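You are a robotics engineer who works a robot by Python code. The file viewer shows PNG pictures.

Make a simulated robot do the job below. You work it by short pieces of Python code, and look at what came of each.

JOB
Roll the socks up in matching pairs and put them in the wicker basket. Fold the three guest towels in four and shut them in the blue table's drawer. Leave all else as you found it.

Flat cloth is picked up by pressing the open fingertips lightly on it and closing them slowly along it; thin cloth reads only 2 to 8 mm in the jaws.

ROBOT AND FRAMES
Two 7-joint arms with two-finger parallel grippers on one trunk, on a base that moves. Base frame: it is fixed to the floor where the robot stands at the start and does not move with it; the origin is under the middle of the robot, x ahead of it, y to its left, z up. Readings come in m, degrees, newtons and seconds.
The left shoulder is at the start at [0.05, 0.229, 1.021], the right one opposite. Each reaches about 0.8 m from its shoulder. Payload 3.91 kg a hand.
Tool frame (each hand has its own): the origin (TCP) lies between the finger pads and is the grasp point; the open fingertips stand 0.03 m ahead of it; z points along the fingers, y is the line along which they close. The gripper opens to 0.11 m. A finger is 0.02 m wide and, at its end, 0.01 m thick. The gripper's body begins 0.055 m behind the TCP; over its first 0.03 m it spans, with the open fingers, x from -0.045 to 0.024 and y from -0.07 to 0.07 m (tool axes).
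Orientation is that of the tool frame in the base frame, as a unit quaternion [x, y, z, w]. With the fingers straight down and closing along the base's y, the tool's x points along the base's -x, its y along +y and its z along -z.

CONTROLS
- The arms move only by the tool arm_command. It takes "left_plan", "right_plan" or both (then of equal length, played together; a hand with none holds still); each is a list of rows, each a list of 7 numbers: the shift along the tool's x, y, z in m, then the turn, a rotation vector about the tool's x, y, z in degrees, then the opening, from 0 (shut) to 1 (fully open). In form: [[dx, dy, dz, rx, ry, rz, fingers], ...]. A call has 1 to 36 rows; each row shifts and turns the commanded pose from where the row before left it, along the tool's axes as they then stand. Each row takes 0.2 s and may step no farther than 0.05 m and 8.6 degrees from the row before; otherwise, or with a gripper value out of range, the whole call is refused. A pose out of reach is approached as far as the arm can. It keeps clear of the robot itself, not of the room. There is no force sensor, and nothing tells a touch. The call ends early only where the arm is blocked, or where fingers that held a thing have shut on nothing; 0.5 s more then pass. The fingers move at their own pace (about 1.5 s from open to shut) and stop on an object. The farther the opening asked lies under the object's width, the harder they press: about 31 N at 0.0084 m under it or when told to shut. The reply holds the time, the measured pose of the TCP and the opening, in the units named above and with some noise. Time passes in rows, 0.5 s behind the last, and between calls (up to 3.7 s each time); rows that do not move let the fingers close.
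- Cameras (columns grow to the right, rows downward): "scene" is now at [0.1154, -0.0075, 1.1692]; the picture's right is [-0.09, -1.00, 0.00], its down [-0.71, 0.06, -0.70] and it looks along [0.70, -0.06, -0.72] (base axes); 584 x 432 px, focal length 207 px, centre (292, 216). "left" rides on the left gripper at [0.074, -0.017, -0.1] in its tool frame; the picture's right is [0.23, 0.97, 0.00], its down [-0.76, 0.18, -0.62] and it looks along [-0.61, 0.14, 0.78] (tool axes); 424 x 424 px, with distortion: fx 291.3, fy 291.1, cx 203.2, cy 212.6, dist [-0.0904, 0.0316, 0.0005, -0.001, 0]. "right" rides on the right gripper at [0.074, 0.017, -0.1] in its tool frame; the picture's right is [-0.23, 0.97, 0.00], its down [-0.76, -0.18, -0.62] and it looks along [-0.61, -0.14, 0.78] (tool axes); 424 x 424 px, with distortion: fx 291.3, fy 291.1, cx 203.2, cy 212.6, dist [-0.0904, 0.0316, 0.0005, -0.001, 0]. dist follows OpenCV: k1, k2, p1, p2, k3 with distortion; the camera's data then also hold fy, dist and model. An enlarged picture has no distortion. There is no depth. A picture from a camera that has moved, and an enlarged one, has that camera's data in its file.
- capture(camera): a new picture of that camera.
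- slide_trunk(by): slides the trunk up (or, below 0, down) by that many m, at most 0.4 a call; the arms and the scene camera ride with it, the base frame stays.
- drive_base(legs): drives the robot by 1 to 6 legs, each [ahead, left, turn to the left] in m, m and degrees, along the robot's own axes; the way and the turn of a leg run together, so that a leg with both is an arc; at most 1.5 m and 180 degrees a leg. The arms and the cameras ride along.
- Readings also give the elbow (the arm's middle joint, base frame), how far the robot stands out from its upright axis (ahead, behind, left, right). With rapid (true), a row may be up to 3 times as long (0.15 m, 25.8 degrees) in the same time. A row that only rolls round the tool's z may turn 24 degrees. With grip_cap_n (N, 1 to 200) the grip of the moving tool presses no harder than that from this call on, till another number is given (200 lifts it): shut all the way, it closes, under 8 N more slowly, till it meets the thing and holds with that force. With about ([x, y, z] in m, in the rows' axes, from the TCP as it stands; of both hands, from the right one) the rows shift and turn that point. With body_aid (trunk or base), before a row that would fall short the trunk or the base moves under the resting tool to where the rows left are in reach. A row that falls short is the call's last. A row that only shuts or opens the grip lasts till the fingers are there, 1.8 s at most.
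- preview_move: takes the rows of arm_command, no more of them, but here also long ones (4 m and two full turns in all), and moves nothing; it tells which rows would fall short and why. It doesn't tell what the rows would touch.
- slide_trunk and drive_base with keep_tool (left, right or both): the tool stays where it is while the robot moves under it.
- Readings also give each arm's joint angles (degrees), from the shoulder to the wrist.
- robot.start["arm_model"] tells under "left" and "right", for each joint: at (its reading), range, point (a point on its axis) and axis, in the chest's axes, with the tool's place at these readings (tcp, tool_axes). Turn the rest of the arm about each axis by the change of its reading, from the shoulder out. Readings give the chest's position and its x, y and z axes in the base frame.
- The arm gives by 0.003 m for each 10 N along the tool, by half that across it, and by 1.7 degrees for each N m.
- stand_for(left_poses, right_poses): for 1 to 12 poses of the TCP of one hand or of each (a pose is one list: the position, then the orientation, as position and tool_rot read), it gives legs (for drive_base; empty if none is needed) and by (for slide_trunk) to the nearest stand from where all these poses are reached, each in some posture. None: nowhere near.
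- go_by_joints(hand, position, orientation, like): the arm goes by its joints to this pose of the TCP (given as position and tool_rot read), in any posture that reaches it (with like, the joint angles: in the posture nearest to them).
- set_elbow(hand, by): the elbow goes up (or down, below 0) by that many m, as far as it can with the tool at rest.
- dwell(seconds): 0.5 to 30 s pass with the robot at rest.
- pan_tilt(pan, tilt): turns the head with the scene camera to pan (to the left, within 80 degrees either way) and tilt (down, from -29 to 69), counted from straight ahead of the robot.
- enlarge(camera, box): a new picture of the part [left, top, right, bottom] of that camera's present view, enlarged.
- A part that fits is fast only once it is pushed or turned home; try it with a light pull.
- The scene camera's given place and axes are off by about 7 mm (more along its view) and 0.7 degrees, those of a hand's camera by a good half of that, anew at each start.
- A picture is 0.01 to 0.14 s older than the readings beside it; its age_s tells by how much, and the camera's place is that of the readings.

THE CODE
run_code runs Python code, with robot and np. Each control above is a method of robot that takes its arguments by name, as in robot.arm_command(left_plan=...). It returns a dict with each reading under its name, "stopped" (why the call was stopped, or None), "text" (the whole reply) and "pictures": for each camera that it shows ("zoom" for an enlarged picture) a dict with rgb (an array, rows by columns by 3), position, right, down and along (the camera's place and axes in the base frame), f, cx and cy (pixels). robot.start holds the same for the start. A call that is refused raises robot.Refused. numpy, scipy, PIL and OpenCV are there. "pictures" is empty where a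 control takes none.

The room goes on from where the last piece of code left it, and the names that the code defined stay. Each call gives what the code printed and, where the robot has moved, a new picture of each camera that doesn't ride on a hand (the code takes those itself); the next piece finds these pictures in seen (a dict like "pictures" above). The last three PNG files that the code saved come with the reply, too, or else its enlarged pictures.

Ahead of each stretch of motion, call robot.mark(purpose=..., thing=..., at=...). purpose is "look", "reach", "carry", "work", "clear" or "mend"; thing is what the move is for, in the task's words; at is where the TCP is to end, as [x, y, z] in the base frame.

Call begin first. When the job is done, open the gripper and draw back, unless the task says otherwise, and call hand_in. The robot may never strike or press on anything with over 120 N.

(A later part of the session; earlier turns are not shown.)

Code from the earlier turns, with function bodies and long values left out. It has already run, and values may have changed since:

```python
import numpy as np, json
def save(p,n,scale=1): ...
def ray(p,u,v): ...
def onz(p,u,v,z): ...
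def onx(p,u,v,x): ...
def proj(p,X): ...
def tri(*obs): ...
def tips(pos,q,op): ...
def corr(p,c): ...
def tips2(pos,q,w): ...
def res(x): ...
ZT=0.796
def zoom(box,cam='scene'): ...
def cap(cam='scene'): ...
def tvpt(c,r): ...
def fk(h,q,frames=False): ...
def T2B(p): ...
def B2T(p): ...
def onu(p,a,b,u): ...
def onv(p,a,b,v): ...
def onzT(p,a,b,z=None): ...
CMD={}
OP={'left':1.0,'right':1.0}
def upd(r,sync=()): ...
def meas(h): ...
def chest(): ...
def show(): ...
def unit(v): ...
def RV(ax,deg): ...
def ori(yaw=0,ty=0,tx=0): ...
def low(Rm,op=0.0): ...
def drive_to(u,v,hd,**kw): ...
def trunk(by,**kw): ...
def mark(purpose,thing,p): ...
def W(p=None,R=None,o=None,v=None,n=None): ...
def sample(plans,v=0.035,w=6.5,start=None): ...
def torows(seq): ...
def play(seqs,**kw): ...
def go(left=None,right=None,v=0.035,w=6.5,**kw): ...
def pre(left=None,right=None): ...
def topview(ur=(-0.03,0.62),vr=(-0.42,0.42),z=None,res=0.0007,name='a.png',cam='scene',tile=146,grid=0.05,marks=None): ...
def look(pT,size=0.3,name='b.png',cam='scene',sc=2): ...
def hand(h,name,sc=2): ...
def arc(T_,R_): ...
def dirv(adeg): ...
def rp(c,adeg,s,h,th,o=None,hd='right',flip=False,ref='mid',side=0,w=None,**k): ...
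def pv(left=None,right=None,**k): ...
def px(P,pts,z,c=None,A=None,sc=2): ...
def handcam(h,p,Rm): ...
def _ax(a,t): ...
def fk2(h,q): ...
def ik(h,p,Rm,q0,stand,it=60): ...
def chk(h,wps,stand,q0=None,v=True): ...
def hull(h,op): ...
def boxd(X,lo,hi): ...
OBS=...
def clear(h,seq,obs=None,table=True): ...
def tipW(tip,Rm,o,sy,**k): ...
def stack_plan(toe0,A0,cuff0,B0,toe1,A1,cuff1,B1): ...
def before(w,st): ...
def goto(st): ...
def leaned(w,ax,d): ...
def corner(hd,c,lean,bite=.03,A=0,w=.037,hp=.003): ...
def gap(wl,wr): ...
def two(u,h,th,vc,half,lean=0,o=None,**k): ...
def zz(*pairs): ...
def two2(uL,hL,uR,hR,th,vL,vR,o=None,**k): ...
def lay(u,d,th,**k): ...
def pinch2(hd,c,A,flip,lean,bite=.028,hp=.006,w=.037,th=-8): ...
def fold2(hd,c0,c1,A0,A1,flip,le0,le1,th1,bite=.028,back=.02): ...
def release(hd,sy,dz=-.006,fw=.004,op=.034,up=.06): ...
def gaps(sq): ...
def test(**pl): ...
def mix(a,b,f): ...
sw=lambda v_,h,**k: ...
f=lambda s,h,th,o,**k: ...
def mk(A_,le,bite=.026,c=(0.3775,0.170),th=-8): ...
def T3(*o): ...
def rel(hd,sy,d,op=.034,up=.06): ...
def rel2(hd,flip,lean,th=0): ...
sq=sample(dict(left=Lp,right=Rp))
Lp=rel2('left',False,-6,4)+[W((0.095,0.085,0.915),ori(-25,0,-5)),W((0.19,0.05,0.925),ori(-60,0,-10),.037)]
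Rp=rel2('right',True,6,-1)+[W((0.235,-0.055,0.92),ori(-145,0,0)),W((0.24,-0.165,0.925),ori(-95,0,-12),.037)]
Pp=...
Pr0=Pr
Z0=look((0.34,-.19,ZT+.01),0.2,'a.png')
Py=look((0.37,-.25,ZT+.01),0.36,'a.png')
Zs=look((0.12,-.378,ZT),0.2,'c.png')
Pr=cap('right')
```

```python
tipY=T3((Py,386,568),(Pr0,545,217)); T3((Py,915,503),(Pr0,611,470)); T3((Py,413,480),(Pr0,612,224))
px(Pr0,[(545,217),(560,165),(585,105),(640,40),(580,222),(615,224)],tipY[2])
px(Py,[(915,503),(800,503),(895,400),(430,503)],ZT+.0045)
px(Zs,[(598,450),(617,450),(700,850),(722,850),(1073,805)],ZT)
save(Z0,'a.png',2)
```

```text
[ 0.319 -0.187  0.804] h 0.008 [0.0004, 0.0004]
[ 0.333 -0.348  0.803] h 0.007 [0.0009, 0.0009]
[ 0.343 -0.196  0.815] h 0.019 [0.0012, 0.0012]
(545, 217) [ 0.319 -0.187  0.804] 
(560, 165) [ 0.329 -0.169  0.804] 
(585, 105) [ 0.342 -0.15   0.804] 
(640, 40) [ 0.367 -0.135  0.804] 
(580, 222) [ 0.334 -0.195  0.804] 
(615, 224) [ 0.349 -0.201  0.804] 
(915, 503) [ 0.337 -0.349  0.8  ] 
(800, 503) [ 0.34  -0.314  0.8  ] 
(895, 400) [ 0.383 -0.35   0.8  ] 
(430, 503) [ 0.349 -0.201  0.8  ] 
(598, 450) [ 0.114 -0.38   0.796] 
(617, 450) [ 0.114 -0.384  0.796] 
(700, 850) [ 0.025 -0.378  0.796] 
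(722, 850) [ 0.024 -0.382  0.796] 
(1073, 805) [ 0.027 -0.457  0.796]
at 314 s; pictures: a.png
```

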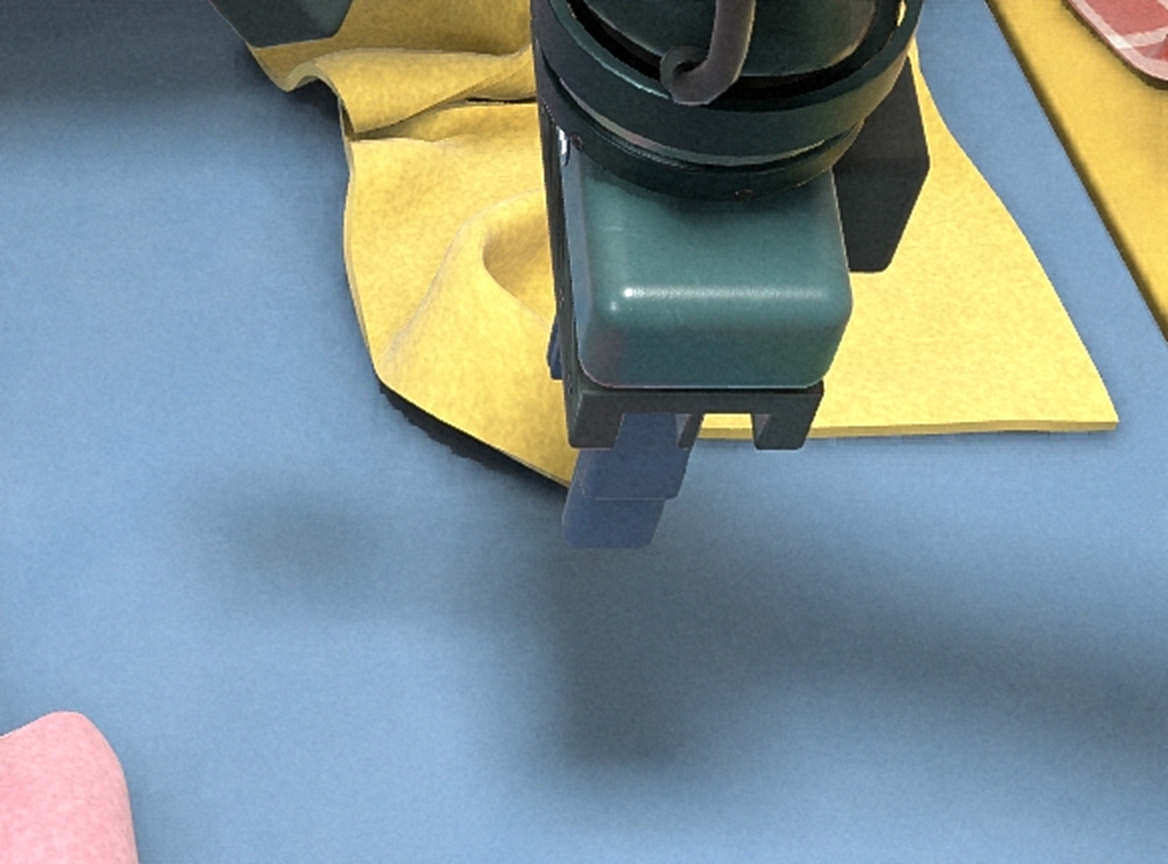

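```python
def mkp(hd,c,A_,le,bite,w,hp,th):
    f=lambda s,h,th,o,**k: leaned(rp(c,A_,s,h,th,o,hd=hd,ref='front',**k),dirv(A_),le)
    return [f(bite-.012,.04,-14,w),f(bite,hp,th,w,v=.018),f(bite,min(hp-.002,.003),-13,0,n=7),W(n=1)]
for AL,leL,AR,leR in((20,-5,0,6),(20,-10,0,10),(15,-10,0,10),(20,-12,-5,12),(20,-8,10,12),(25,-12,0,14)):
    cL=mkp('left',(0.319,-0.187),AL,leL,.03,.04,.006,-8); cR=mkp('right',(0.3365,-0.335),AR,leR,.03,.037,.004,-6)
    sq=sample(dict(left=cL,right=cR)); print(AL,leL,AR,leR,'gap %.3f'%gaps(sq)); clear('left',sq['left'])
```

```text
20 -5 0 6 gap 0.010
left {}
20 -10 0 10 gap 0.025
left {}
15 -10 0 10 gap 0.028
left {}
20 -12 -5 12 gap 0.033
left {}
20 -8 10 12 gap 0.027
left {}
25 -12 0 14 gap 0.034
left {}
at 314 s; pictures: none, as the robot has not moved
```

```python
Z=look((0.42,-.5,1.09),0.4,'a.png')
cL=mkp('left',(0.319,-0.187),18,-10,.03,.04,.006,-8); cR=mkp('right',(0.3365,-0.3335),0,10,.03,.037,.004,-6)
test(left=cL,right=cR); print(np.round(cR[1]['p']-cR[1]['R'][:,2]*.19,3))
```

```text
left {}
right {}
gap 0.025
15 rows: every row is in reach
[ 0.325 -0.371  1.017]
at 314 s; pictures: scene, a.png
```

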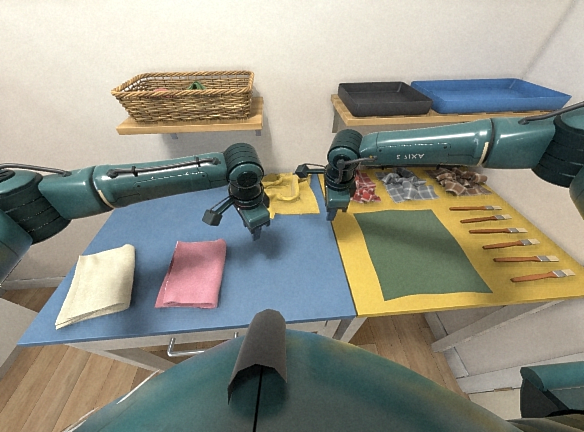

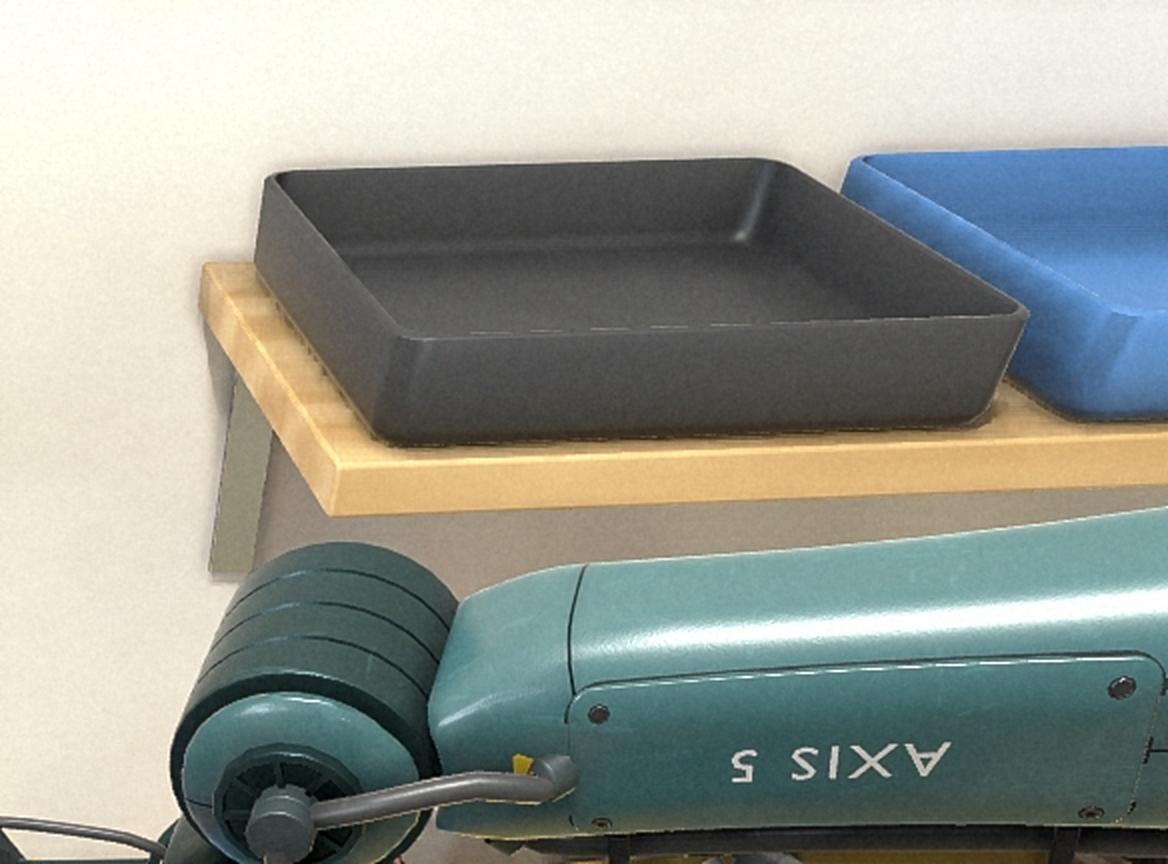

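```python
for ub in(.575,.585,.595):
    b=onu(Z,204/2,264/2,ub); f=onzT(Z,339/2,465/2,b[2]); g=onu(Z,332/2,516/2,f[0]); print(np.round(b,3),np.round(f,3),np.round(g,3))
```

```text
[ 0.575 -0.399  1.1  ] [ 0.375 -0.4    1.1  ] [ 0.375 -0.401  1.084]
[ 0.585 -0.402  1.097] [ 0.382 -0.403  1.097] [ 0.382 -0.403  1.08 ]
[ 0.595 -0.404  1.094] [ 0.389 -0.405  1.094] [ 0.389 -0.406  1.077]
at 314 s; pictures: none, as the robot has not moved
```

```python
OBS['shelf2']=([0.378,-1.2,1.076],[0.6,-0.40,1.15])
if test(left=cL,right=cR):
    mark('reach','yellow guest towel',cL[1]['p'])
    go(left=cL,right=cR); show()
    Py=look((0.37,-.25,ZT+.01),0.36,'a.png'); Pl=hand('left','b.png'); Pr=hand('right','c.png')
```

```text
left {}
right {'shelf2': 0.022}
gap 0.025
15 rows: every row is in reach
left p [ 0.3396 -0.1756  0.8303] cmd-err mm [ 0.  -0.7  0.8] deg 0.3 open 0.0022 q [73.0, 6.5, -90.1, 51.0, 70.1, -63.7, -22.6] elb [0.07 0.04 1.08]
right p [ 0.3601 -0.3396  0.8306] cmd-err mm [ 0.4 -1.   0.6] deg 0.2 open 0.004 q [79.0, 18.1, -102.2, 51.0, -87.4, 55.0, -55.3] elb [ 0.07 -0.51  1.11]
t 316.8 chest [-0.2747 -0.207   1.1702] hd 0.1 stopped None
at 317 s; pictures: scene, a.png, b.png, c.png
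```

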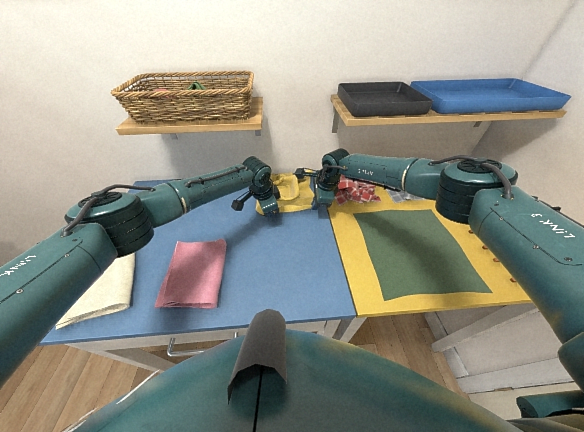

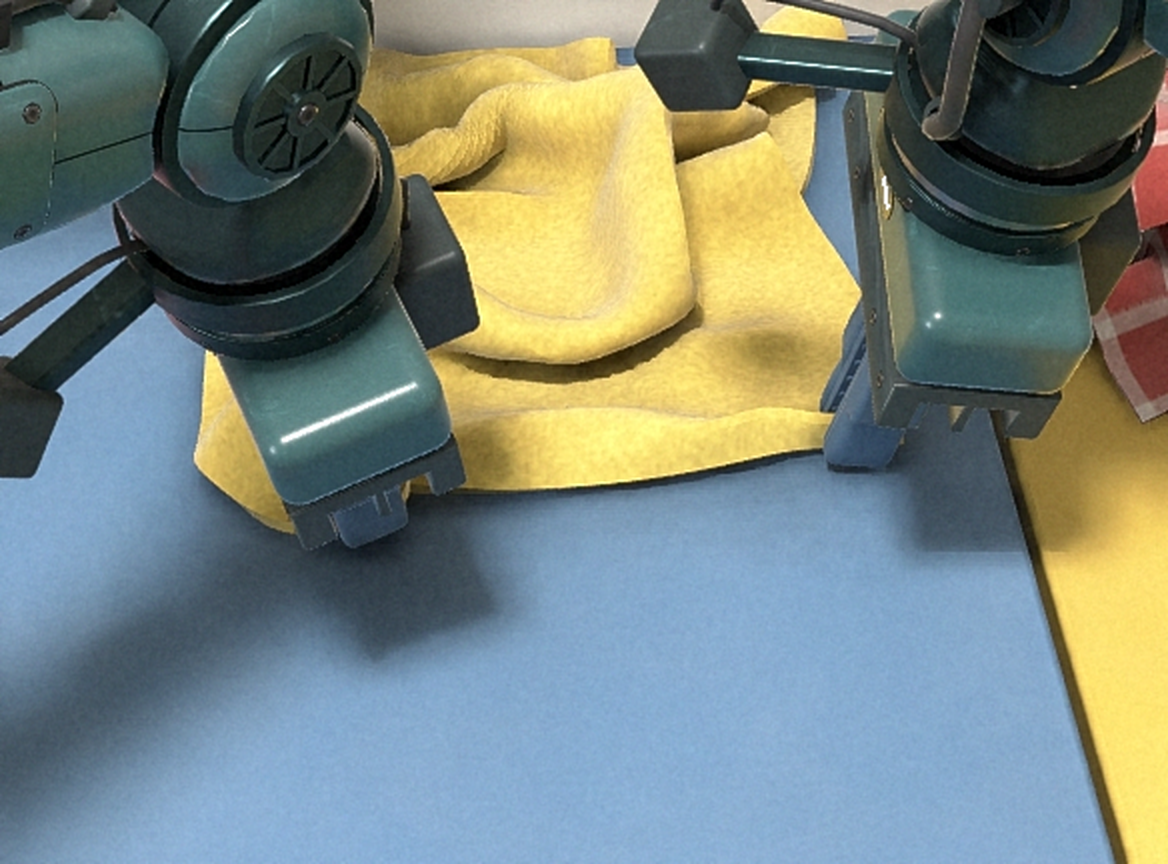

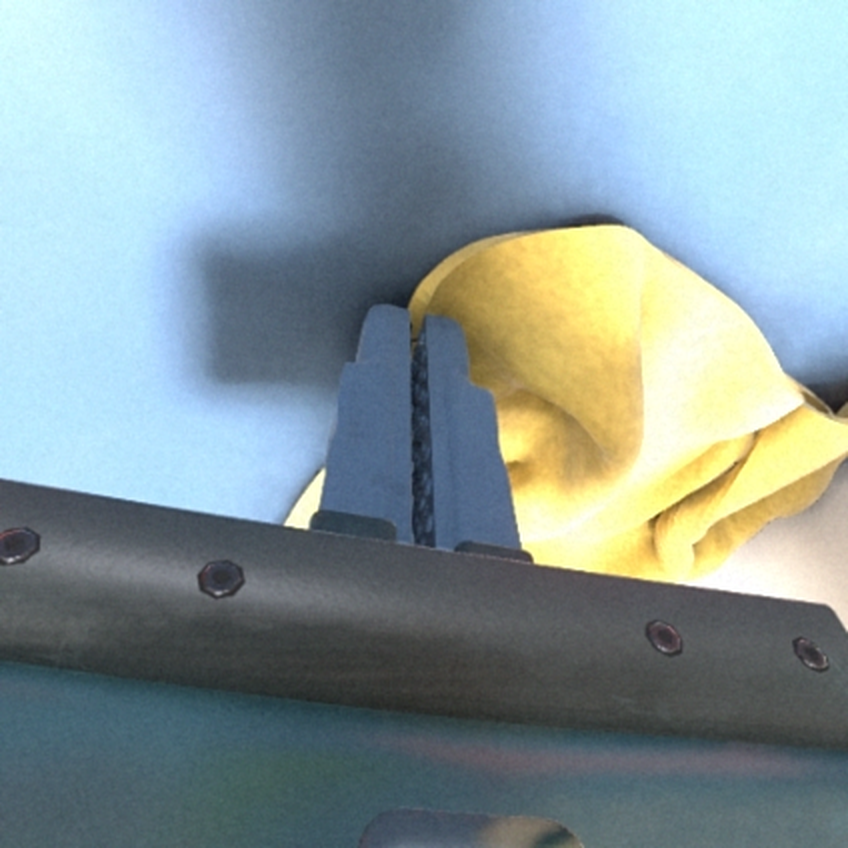

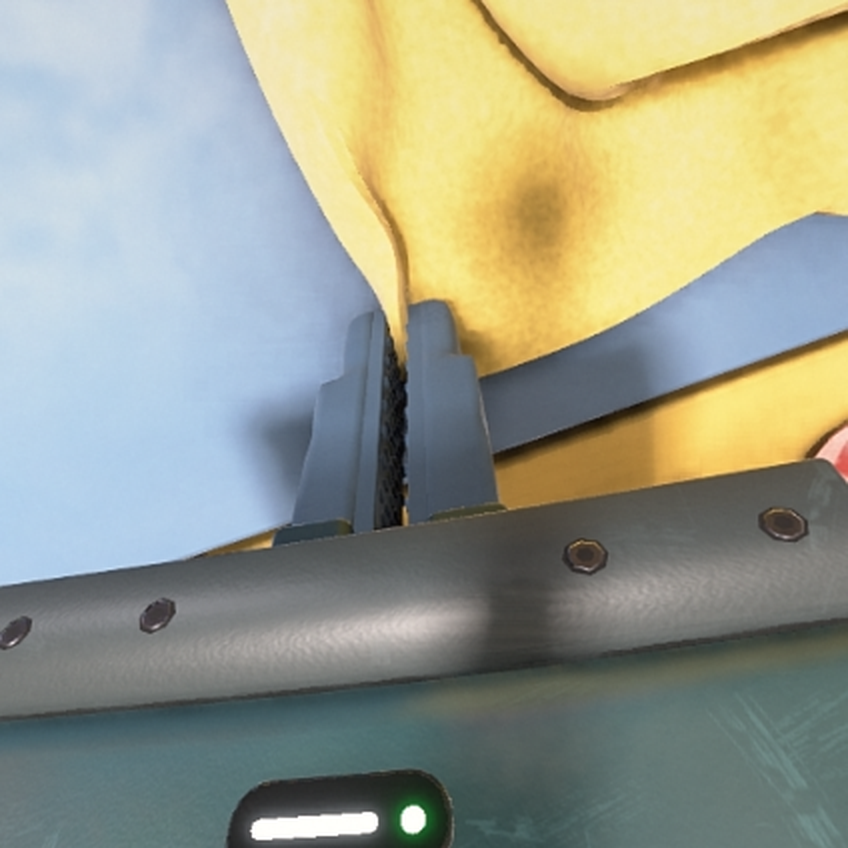

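```python
VC=-0.226
w1=[leaned(rp((0.315,-0.145),8,0,.028,-22,hd='left'),[1,0,0],-6),leaned(rp((0.325,-0.34),0,0,.028,-22,hd='right'),[1,0,0],6)]
pl=zz(w1,two2(.21,.13,.21,.13,-30,-.108,-.346),two(.16,.30,-42,VC,.123),two(.115,.42,-40,VC,.125))
if test(**pl):
    mark('carry','yellow guest towel',pl['left'][-1]['p'])
    go(**pl,v=.04); show()
    Py=look((0.15,VC,0.98),0.7,'a.png')
```

```text
left {}
right {'shelf2': 0.033}
gap 0.037
16 rows: every row is in reach
STOPPED stopped in row 4 (left hand): the held thing left the tool; the commanded pose is now the measured one
t: 318.3
left_position: [0.844, -0.1793, 0.8717]
left_tool_rot: [0.611, 0.763, 0.138, 0.158]
left_opening: 0.0
left_joint angles: [77.9, 24.0, -96.0, 87.6, 56.4, -68.2, -11.6]
left_elbow: [0.598, 0.0589, 1.1071]
right_position: [0.8731, -0.3885, 0.8726]
right_tool_rot: [0.66, 0.721, 0.178, 0.111]
right_opening: 0.004
right_joint angles: [90.3, 31.8, -113.2, 90.9, -113.3, 53.0, -18.0]
right_elbow: [0.664, -0.6511, 1.164]
left joints allow a turn about the tool's z of: [170.0, -240.0]
right joints allow a turn about the tool's z of: [230.0, -160.0]
trunk travel left (down, up): [-0.39, 0.113]
ro
Traceback (most recent call last):
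  File "code122", line 6, in <module>
    go(**pl,v=.04); show()
    ~~^^^^^^^^^^^^
  File "code11", line 82, in go
    return play(sample(pl,v,w),**kw)
  File "code11", line 77, in play
    raise RuntimeError('stopped')
RuntimeError: stopped
at 318 s; pictures: scene
```

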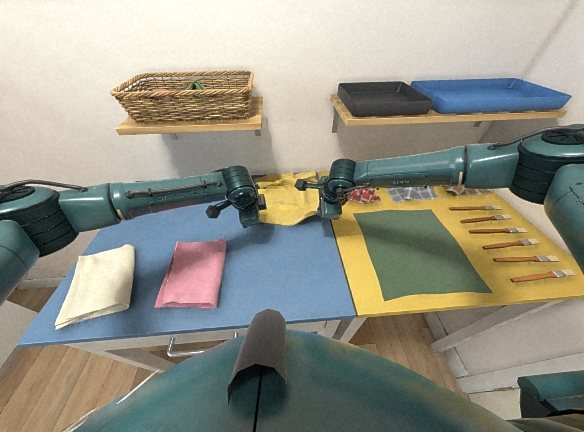

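```python
show(); print(OP)
Py=look((0.35,-.22,ZT+.01),0.36,'a.png'); Pl=hand('left','b.png'); Pr=hand('right','c.png')
```

```text
left p [ 0.2789 -0.1333  0.8717] cmd-err mm [0. 0. 0.] deg 0.0 open 0.0 q [77.9, 24.0, -96.0, 87.6, 56.4, -68.2, -11.6] elb [0.06 0.13 1.11]
right p [ 0.2855 -0.3444  0.8726] cmd-err mm [0. 0. 0.] deg 0.0 open 0.004 q [90.3, 31.8, -113.2, 90.9, -113.3, 53.0, -18.0] elb [ 0.05 -0.58  1.16]
t 318.3 chest [-0.2741 -0.2071  1.1703] hd 0.1 stopped stopped in row 4 (left hand): the held thing left the tool; the commanded pose is now the measured one
{'left': 0.0, 'right': 0.0}
at 319 s; pictures: a.png, b.png, c.png
```

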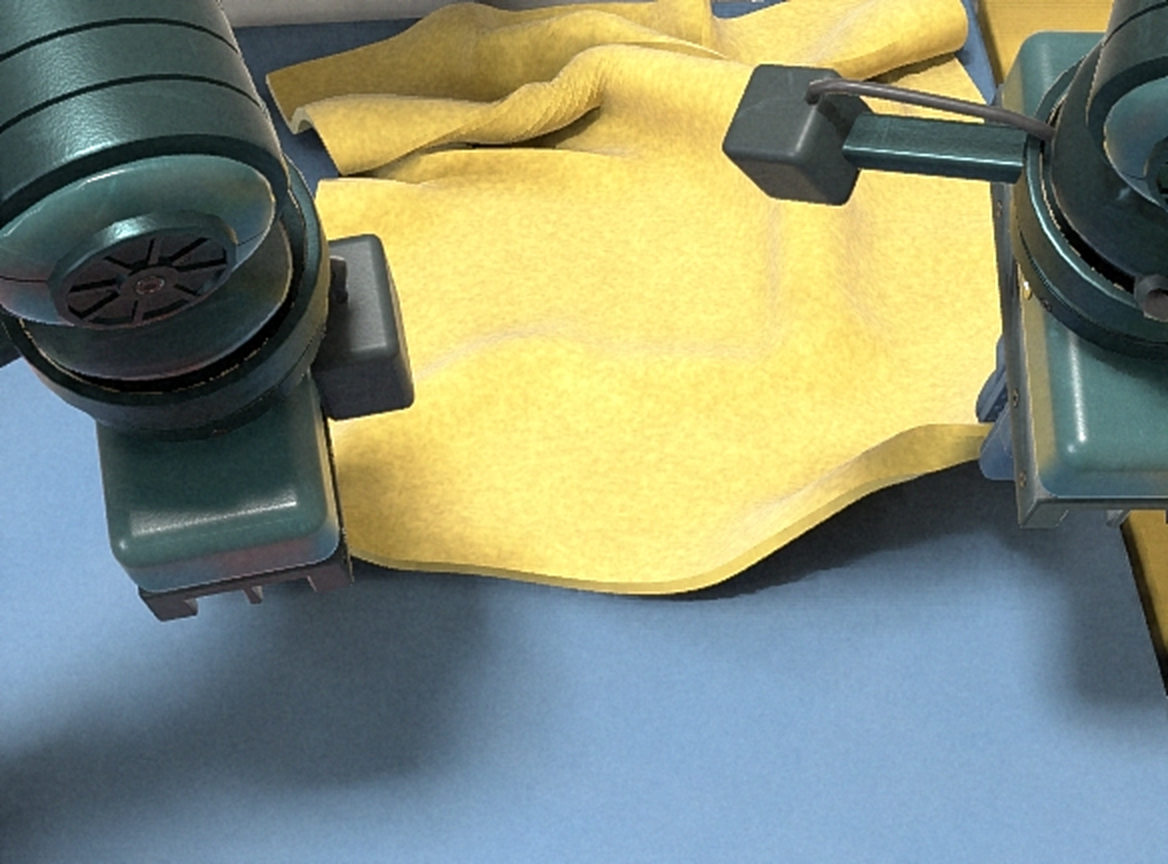

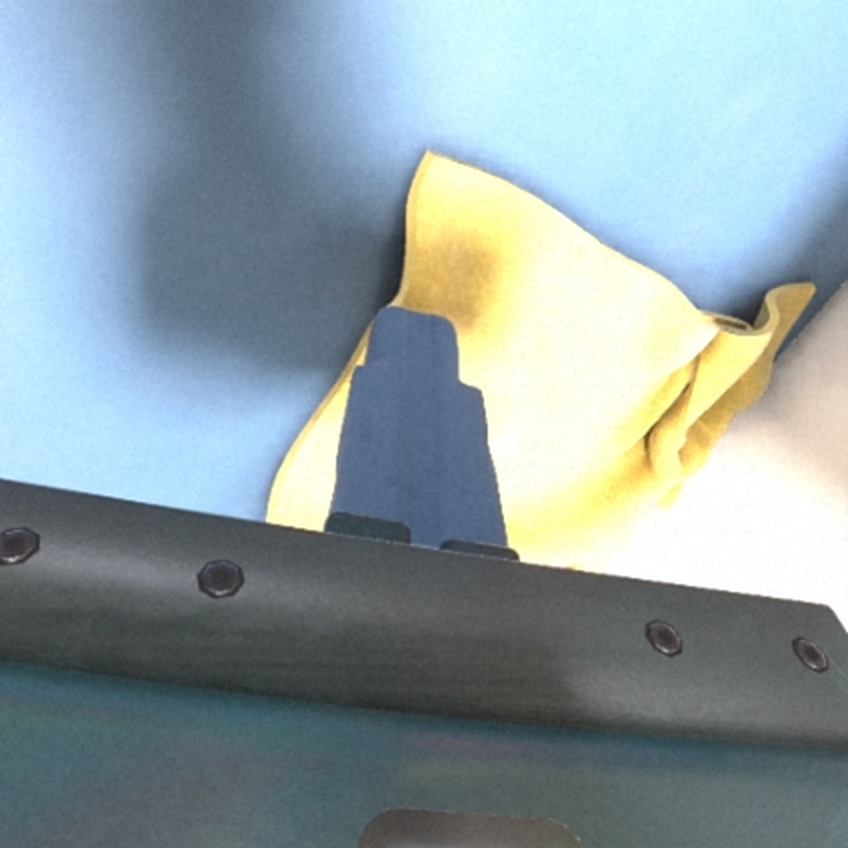

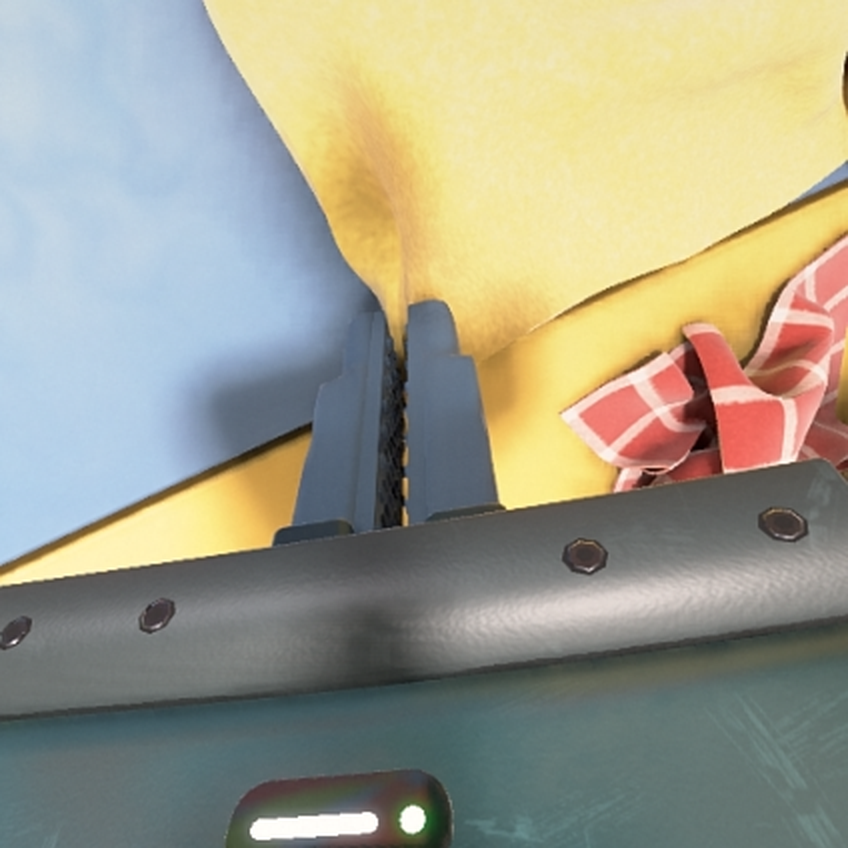

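```python
for z in(.0045,.009):
    px(Pl,[(429,152),(413,190),(409,250),(400,300),(500,180),(600,240)],ZT+z); print()
px(Py,[(360,552),(400,562),(520,572)],ZT+.0045)
a=cap('left'); Zl=zoom([160,40,300,180],'left'); save(Zl,'a.png',2)
```

```text
(429, 152) [ 0.303 -0.1    0.8  ] 
(413, 190) [ 0.302 -0.111  0.8  ] 
(409, 250) [ 0.308 -0.13   0.8  ] 
(400, 300) [ 0.312 -0.148  0.8  ] 
(500, 180) [ 0.329 -0.103  0.8  ] 
(600, 240) [ 0.382 -0.114  0.8  ] 

(429, 152) [ 0.3   -0.099  0.805] 
(413, 190) [ 0.299 -0.11   0.805] 
(409, 250) [ 0.305 -0.128  0.805] 
(400, 300) [ 0.309 -0.146  0.805] 
(500, 180) [ 0.326 -0.101  0.805] 
(600, 240) [ 0.377 -0.112  0.805] 

(360, 552) [ 0.312 -0.151  0.8  ] 
(400, 562) [ 0.307 -0.163  0.8  ] 
(520, 572) [ 0.3   -0.198  0.8  ]
at 319 s; pictures: a.png
```

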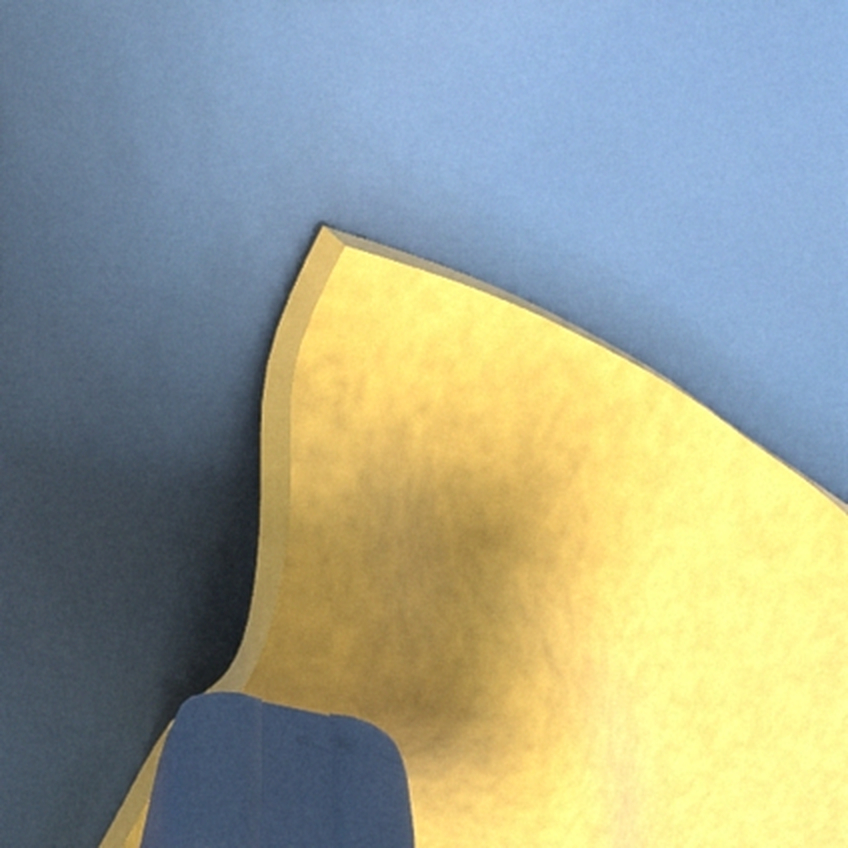

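```python
cL=mkp('left',(0.303,-0.1165),0,-5,.031,.038,.004,-6)
cL[0]=leaned(rp((0.303,-0.1165),0,.022,.03,-13,.038,hd='left',ref='front',n=3),dirv(0),-5)
if test(left=cL):
    mark('mend','yellow guest towel',cL[1]['p'])
    go(left=cL); show()
    Pl=hand('left','b.png')
```

```text
left {}
14 rows: every row is in reach
left p [ 0.3269 -0.1137  0.829 ] cmd-err mm [-0.3  0.2  0.8] deg 0.3 open 0.0031 q [74.0, 17.3, -92.2, 61.0, 73.7, -63.9, -42.2] elb [0.07 0.1  1.09]
right p [ 0.2852 -0.3443  0.8728] cmd-err mm [-0.3  0.1  0.2] deg 0.0 open 0.004 q [90.2, 31.8, -113.2, 90.8, -113.2, 52.9, -18.2] elb [ 0.05 -0.58  1.16]
t 326.4 chest [-0.2743 -0.2073  1.1702] hd 0.1 stopped None
at 326 s; pictures: scene, b.png
```

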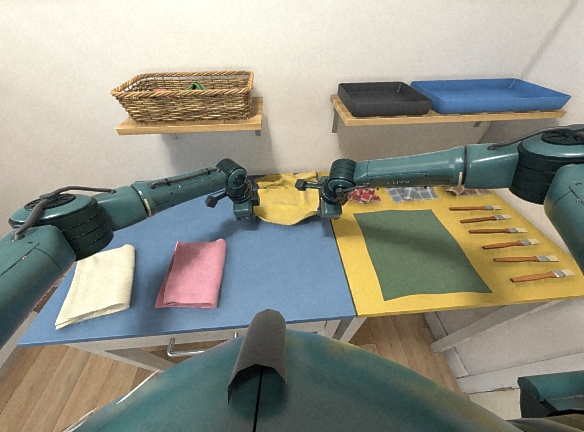

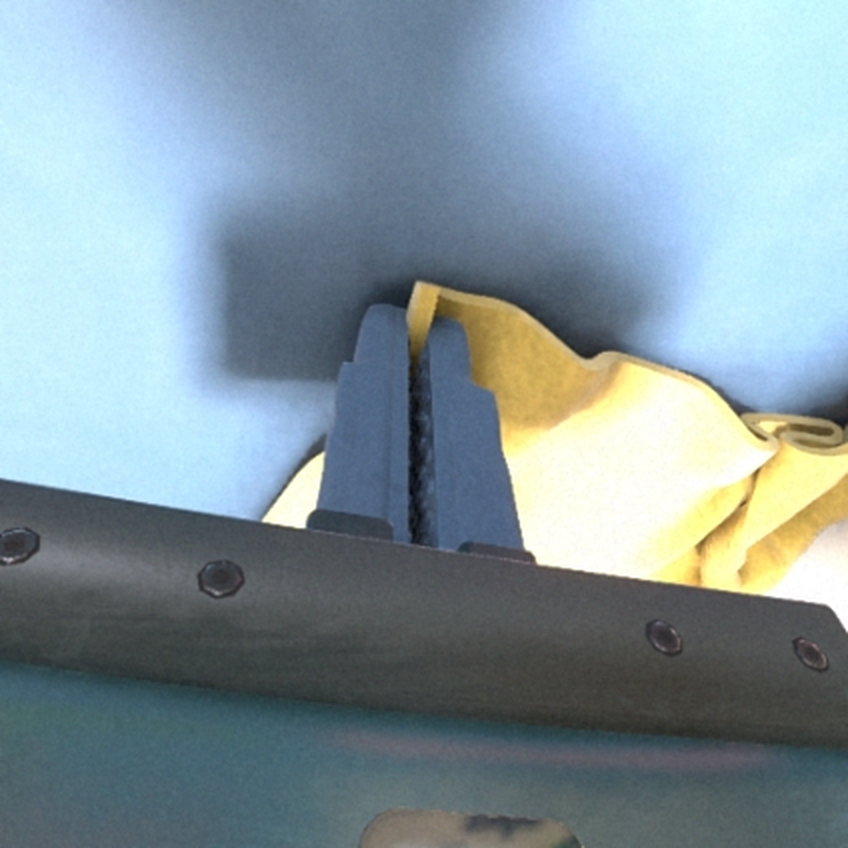

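```python
w1=[rp((0.29,-0.11),0,0,.035,-22,hd='left'),rp((0.285,-0.345),0,0,.055,-25,hd='right')]
pl=zz(w1,two2(.21,.135,.21,.135,-30,-.106,-.347),two(.16,.30,-42,VC,.122),two(.115,.42,-40,VC,.1235))
if test(**pl):
    mark('carry','yellow guest towel',pl['left'][-1]['p'])
    go(**pl,v=.038); show()
    Py=look((0.15,VC,0.98),0.7,'a.png')
```

```text
left {}
right {}
gap 0.079
15 rows: every row is in reach
left p [ 0.0946 -0.1015  1.2398] cmd-err mm [-1.1  1.   0.3] deg 0.4 open 0.0029 q [124.7, 36.9, -76.6, 125.4, 92.2, -100.5, -1.8] elb [-0.01  0.19  1.32]
right p [ 0.0942 -0.3489  1.2408] cmd-err mm [-1.5  0.6 -0.2] deg 0.4 open 0.0037 q [135.8, 45.6, -88.0, 127.9, -83.0, 92.5, -7.8] elb [-0.06 -0.64  1.34]
t 329.7 chest [-0.2744 -0.207   1.1709] hd 0.1 stopped None
at 330 s; pictures: scene, a.png
```

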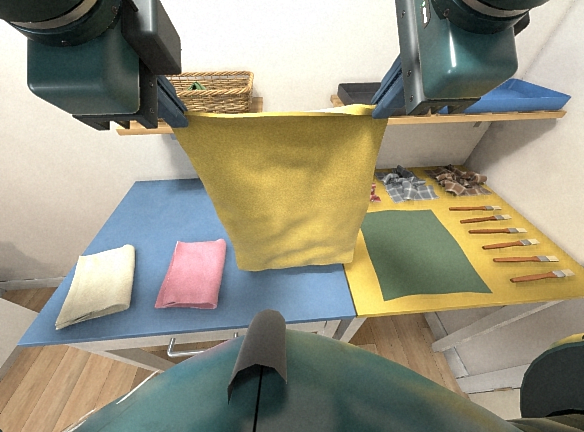

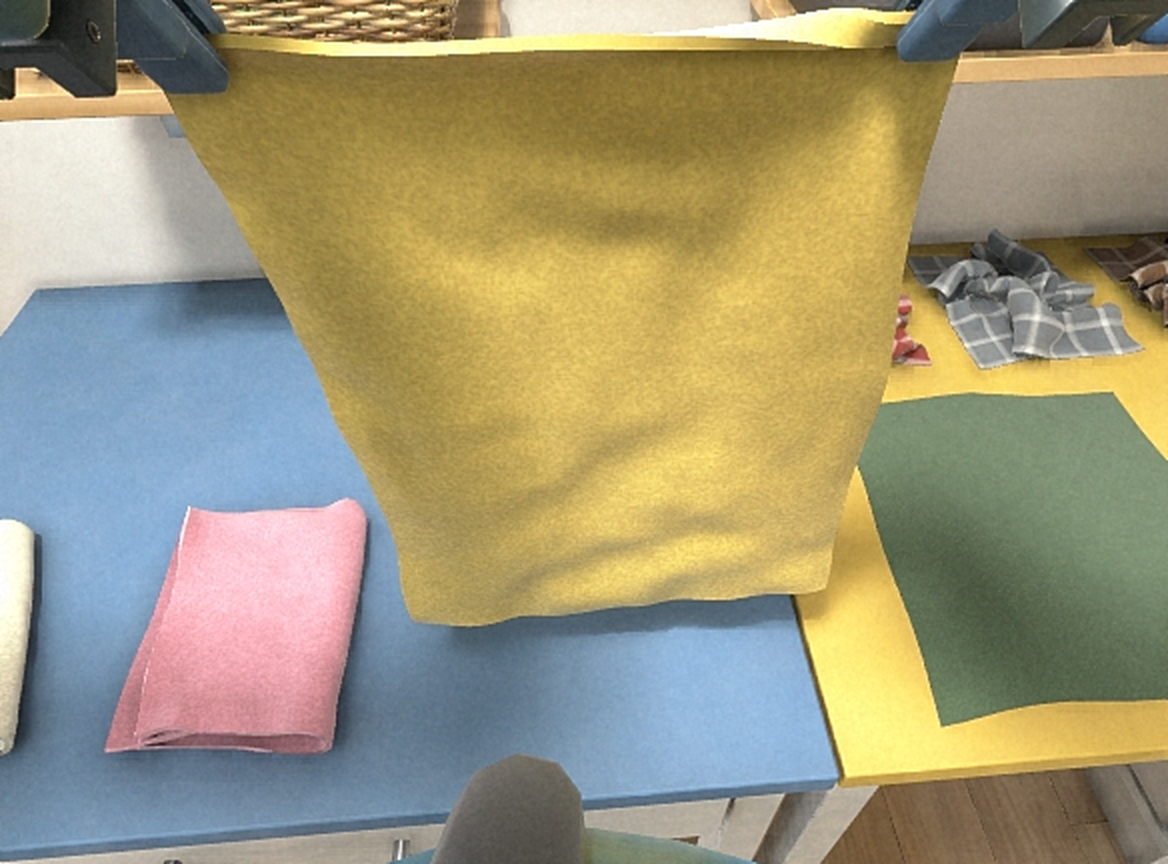

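```python
Py=look((0.12,VC,0.87),0.45,'a.png'); Pl=hand('left','b.png'); Pr=hand('right','c.png')
```

```text
at 333 s; pictures: a.png, b.png, c.png
```

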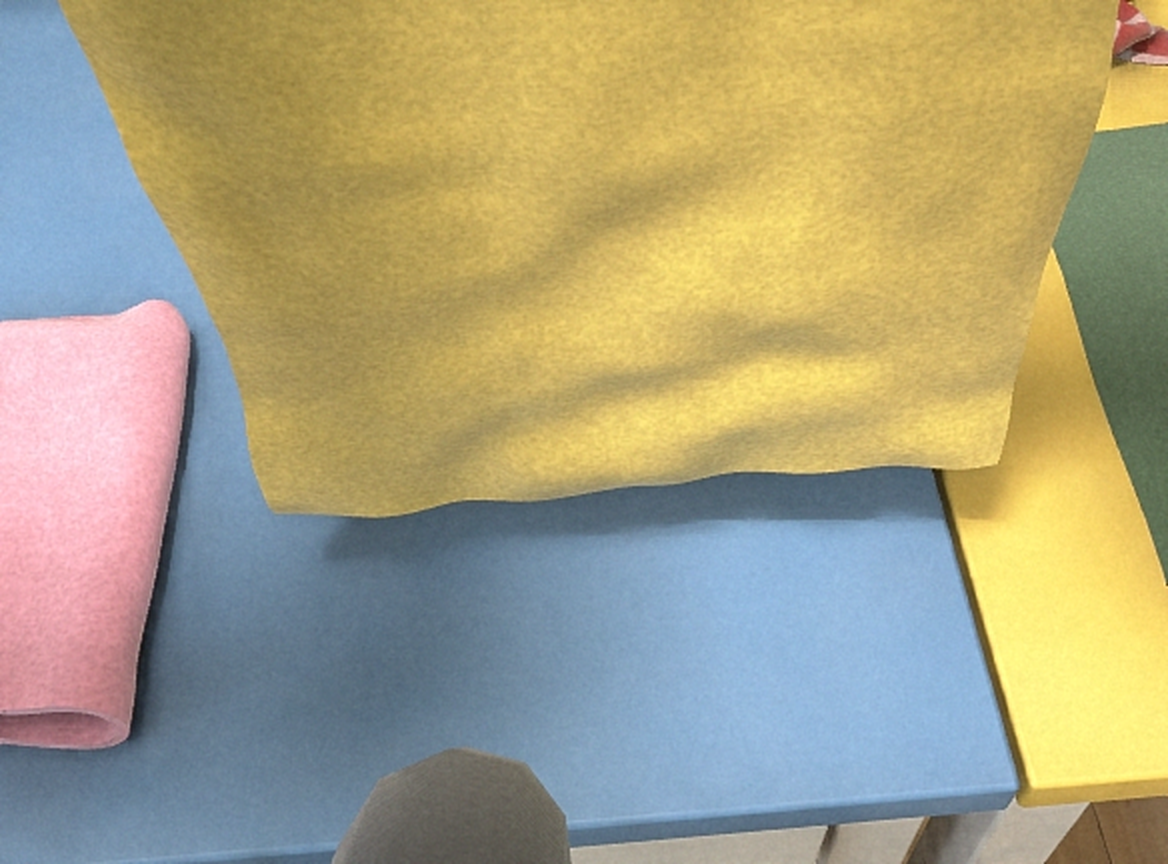

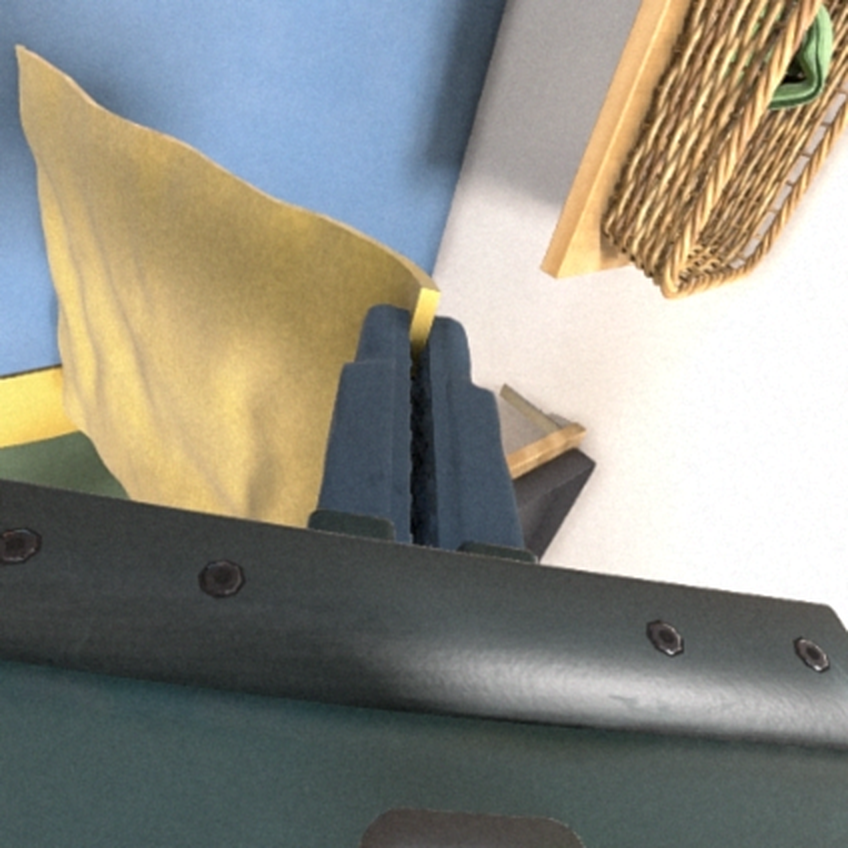

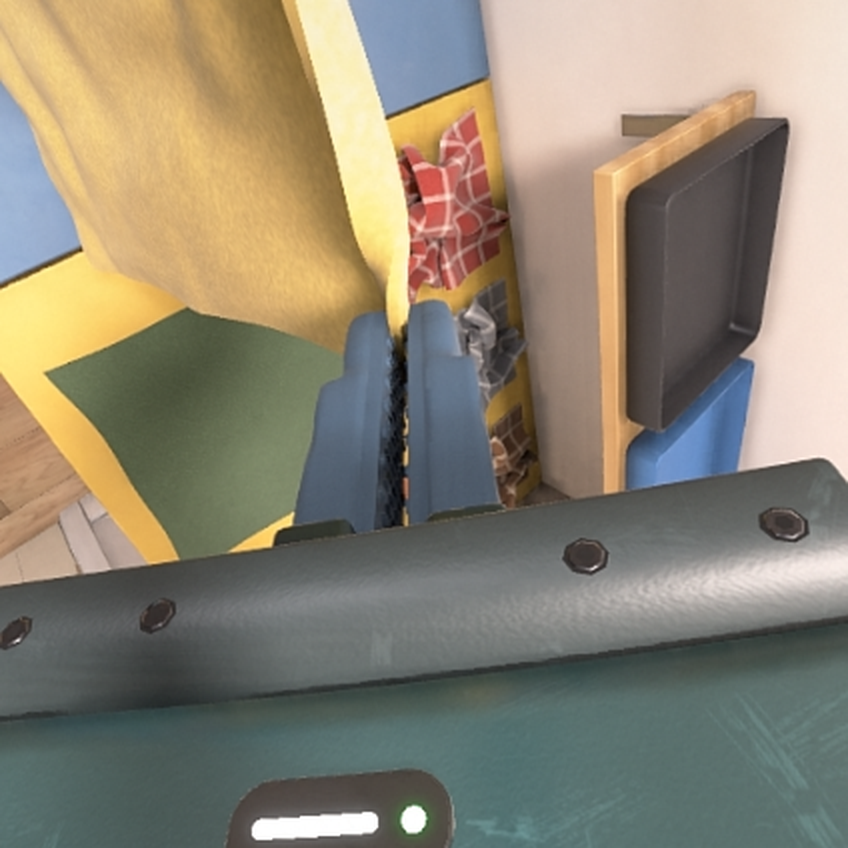

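```python
T3((Py,272,511),(Pl,19,45)); T3((Py,999,464),(Pl,64,408),(Pr,92,265))
```

```text
[ 0.104 -0.107  0.856] h 0.060 [0.0014, 0.0014]
[ 0.098 -0.385  0.86 ] h 0.064 [0.001, 0.0006, 0.0005]
at 333 s; pictures: none, as the robot has not moved
```

```python
VC=-0.205; hf=.1235
pl=zz(two(.035,.392,-28,VC,hf,v=.015),two(.07,.364,-28,VC,hf,v=.016),two(.12,.338,-32,VC,hf,v=.022),two(.205,.27,-33,VC-.003,hf),two(.285,.183,-30,VC-.008,hf))
if test(**pl):
    mark('work','yellow guest towel',pl['left'][-1]['p'])
    go(**pl); show()
    Py=look((0.15,VC-.02,ZT+.03),0.48,'a.png')
```

```text
left {}
right {}
gap 0.091
19 rows: every row is in reach
left p [ 0.2693 -0.0892  1.0051] cmd-err mm [-0.7  0.3 -0.4] deg 0.3 open 0.0029 q [95.7, 34.2, -97.3, 102.4, 64.9, -74.5, -16.9] elb [0.04 0.18 1.19]
right p [ 0.2693 -0.3366  1.0068] cmd-err mm [-0.7 -0.1 -0.2] deg 0.5 open 0.004 q [104.5, 34.5, -108.3, 103.3, -110.6, 67.6, -14.9] elb [ 0.04 -0.6   1.23]
t 337.1 chest [-0.2745 -0.2069  1.1702] hd 0.1 stopped None
at 337 s; pictures: scene, a.png
```

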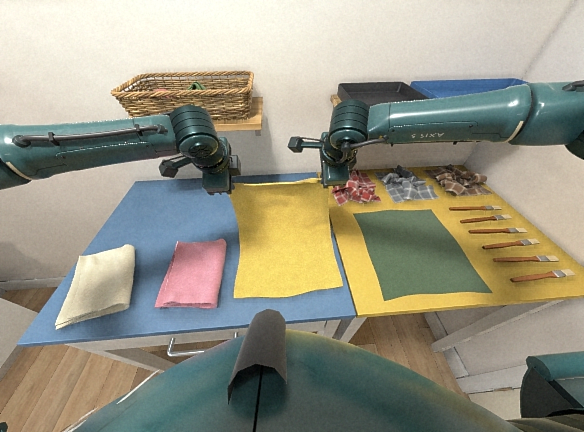

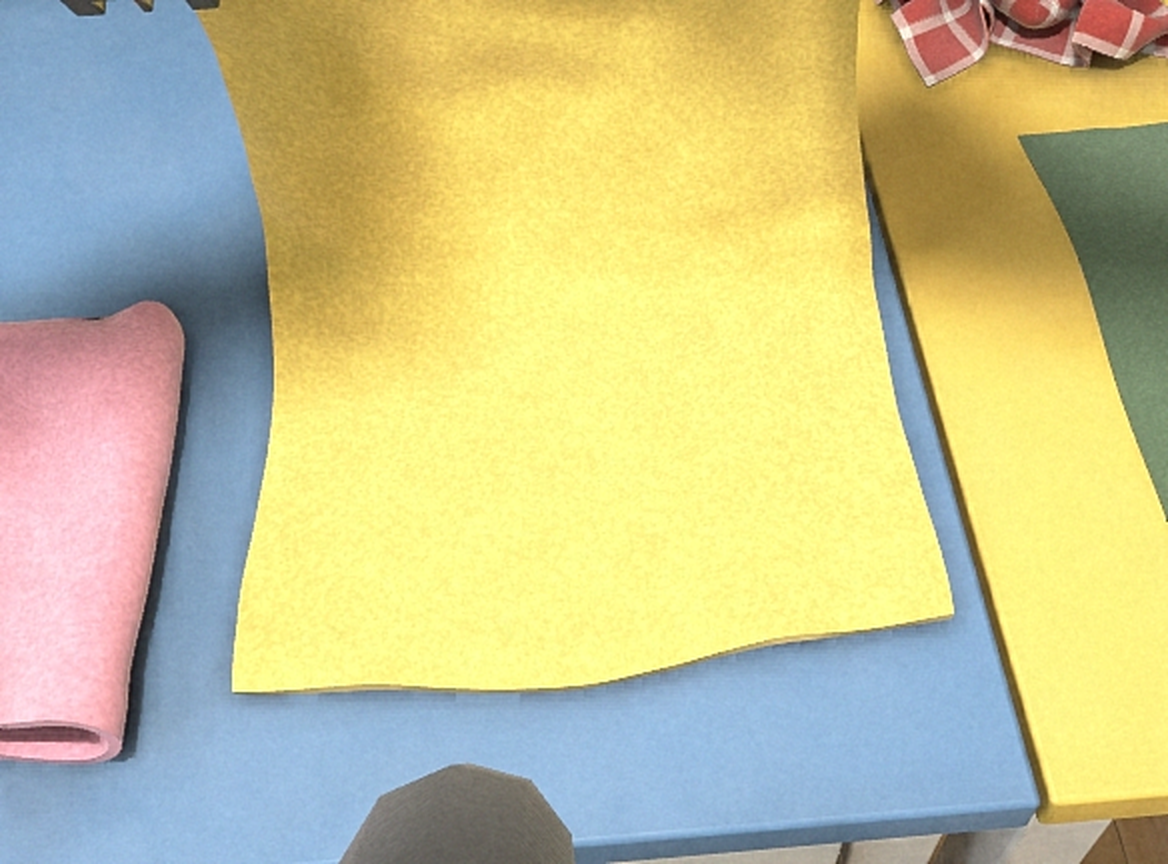

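```python
z=ZT+.0045; cl=onzT(Py,232/2,689/2,z); cr=onzT(Py,954/2,612/2,z); print(cl,cr); px(Py,[(272,420),(895,400)],z)
uL,vL=cl[0]+.005,cl[1]-.0165; uR,vR=cr[0]+.015,cr[1]+.015
def r1(hd,u_,v_,h,th,o=None,**k): return rp((u_,v_),0,0,h,th,o,hd=hd,**k)
def foldback(hd,u_,v_,v0_,u0_=.21):
    L=[r1(hd,u0_,(v0_+v_)/2,.147,-28),r1(hd,u_+.07,v_,.085,-25),r1(hd,u_+.022,v_,.04,-22),r1(hd,u_,v_,.013,-20,v=.015),r1(hd,u_-.017,v_,.019,-20,.034,n=3)]
    return L
Lp=foldback('left',uL,vL,-.09); Rp=foldback('right',uR,vR,-.337)
Lp+=[W(Lp[-1]['p']+[.002,0,.055],ori(-85,0,-13))]; Rp+=[W(Rp[-1]['p']+[.006,0,.055],ori(-98,0,-12))]
cN=(cr[0]+.021,cr[1]); cF=(cr[0]+.165,cr[1]-.002)
pN=pinch2('left',cN,90,False,-6,bite=.033,w=.042,th=-7.5); pF=pinch2('right',cF,90,True,8,bite=.033,w=.042,th=-7.5)
Lp+=[W((0.068,-0.205,0.915),ori(-48,0,-10),.04),pN[0]]; Rp+=[W((0.18,-0.355,0.915),ori(-138,0,0),.04),pF[0]]
test(left=Lp,right=Rp)
st=(*chest()[0],0)
F1=fold2('left',cN,(cl[0]+.021,cl[1]),90,90,False,-6,-6,8,bite=.033,back=.024); F2=fold2('right',cF,(cl[0]+.165,cl[1]),90,90,True,8,6,0,bite=.033,back=.024)
print(chk('left',Lp+pN[1:]+F1,st,v=False)); chk('right',Rp+pF[1:]+F2,st)
```

```text
[ 0.0645 -0.0859  0.8005] [ 0.0724 -0.3649  0.8005]
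(272, 420) [ 0.183 -0.09   0.8  ] 
(895, 400) [ 0.171 -0.363  0.8  ] 
left {}
right {}
gap 0.038
29 rows: every row is in reach
6.6232139194774575
[ 0.196 -0.343  0.971] [ 103.   40. -111.  119. -116.   70.   -4.] err 0.000 0.0 margin 25 j4 elb [ 0.02 -0.62  1.22]
[ 0.145 -0.35   0.91 ] [  97.   41. -116.  126. -126.   69.    4.] err 0.000 0.0 margin 18 j4 elb [ 0.02 -0.63  1.19]
[ 0.098 -0.35   0.866] [  91.   41. -120.  130. -133.   70.   12.] err 0.000 0.0 margin 14 j4 elb [ 0.02 -0.62  1.16]
[ 0.077 -0.35   0.839] [  87.   40. -122.  130. -137.   70.   14.] err 0.000 0.0 margin 14 j4 elb [ 0.02 -0.62  1.15]
[ 0.06  -0.35   0.845] [  87.   40. -122.  134. -138.   72.   16.] err 0.000 0.0 margin 10 j4 elb [ 0.02 -0.62  1.14]
[ 0.066 -0.35   0.9  ] [  95.   42. -114.  133. -114.   75.   14.] err 0.000 0.0 margin 11 j4 elb [ 0.02 -0.63  1.18]
[ 0.18  -0.355  0.915] [  93.   37. -106.  101.  -90.   75.   22.] err 0.000 0.0 margin 40 j6 elb [ 0.03 -0.61  1.18]
[ 0.242 -0.36   0.867] [  85.   29. -105.   75.  -80.   75.   44.] err 0.000 0.0 margin 40 j6 elb [ 0.05 -0.57  1.14]
[ 0.242 -0.359  0.832] [  81.   28. -105.   72.  -80.   70.   41.] err 0.000 0.0 margin 42 j3 elb [ 0.05 -0.57  1.12]
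[ 0.242 -0.338  0.831] [  81.   26. -104.   71.  -80.   70.   42.] err 0.000 0.0 margin 43 j3 elb [ 0.06 -0.56  1.12]
[ 0.242 -0.338  0.831] [  81.   26. -104.   71.  -80.   70.   42.] err 0.000 0.0 margin 43 j3 elb [ 0.06 -0.56  1.12]
[ 0.241 -0.311  0.882] [  86.   24. -103.   74.  -78.   75.   48.] err 0.000 0.0 margin 40 j6 elb [ 0.07 -0.54  1.15]
[ 0.237 -0.224  0.927] [  91.   11. -102.   69.  -77.   80.   56.] err 0.000 0.0 margin 34 j2 elb [ 0.08 -0.47  1.17]
[ 0.234 -0.142  0.882] [  83.   -6. -100.   50.  -84.   81.   56.] err 0.000 0.0 margin 17 j2 elb [ 0.08 -0.38  1.13]
[ 0.233 -0.11   0.857] [ 78. -15. -96.  37. -91.  83.  53.] err 0.000 0.0 margin 8 j2 elb [ 0.06 -0.33  1.1 ]
at 338 s; pictures: scene
```

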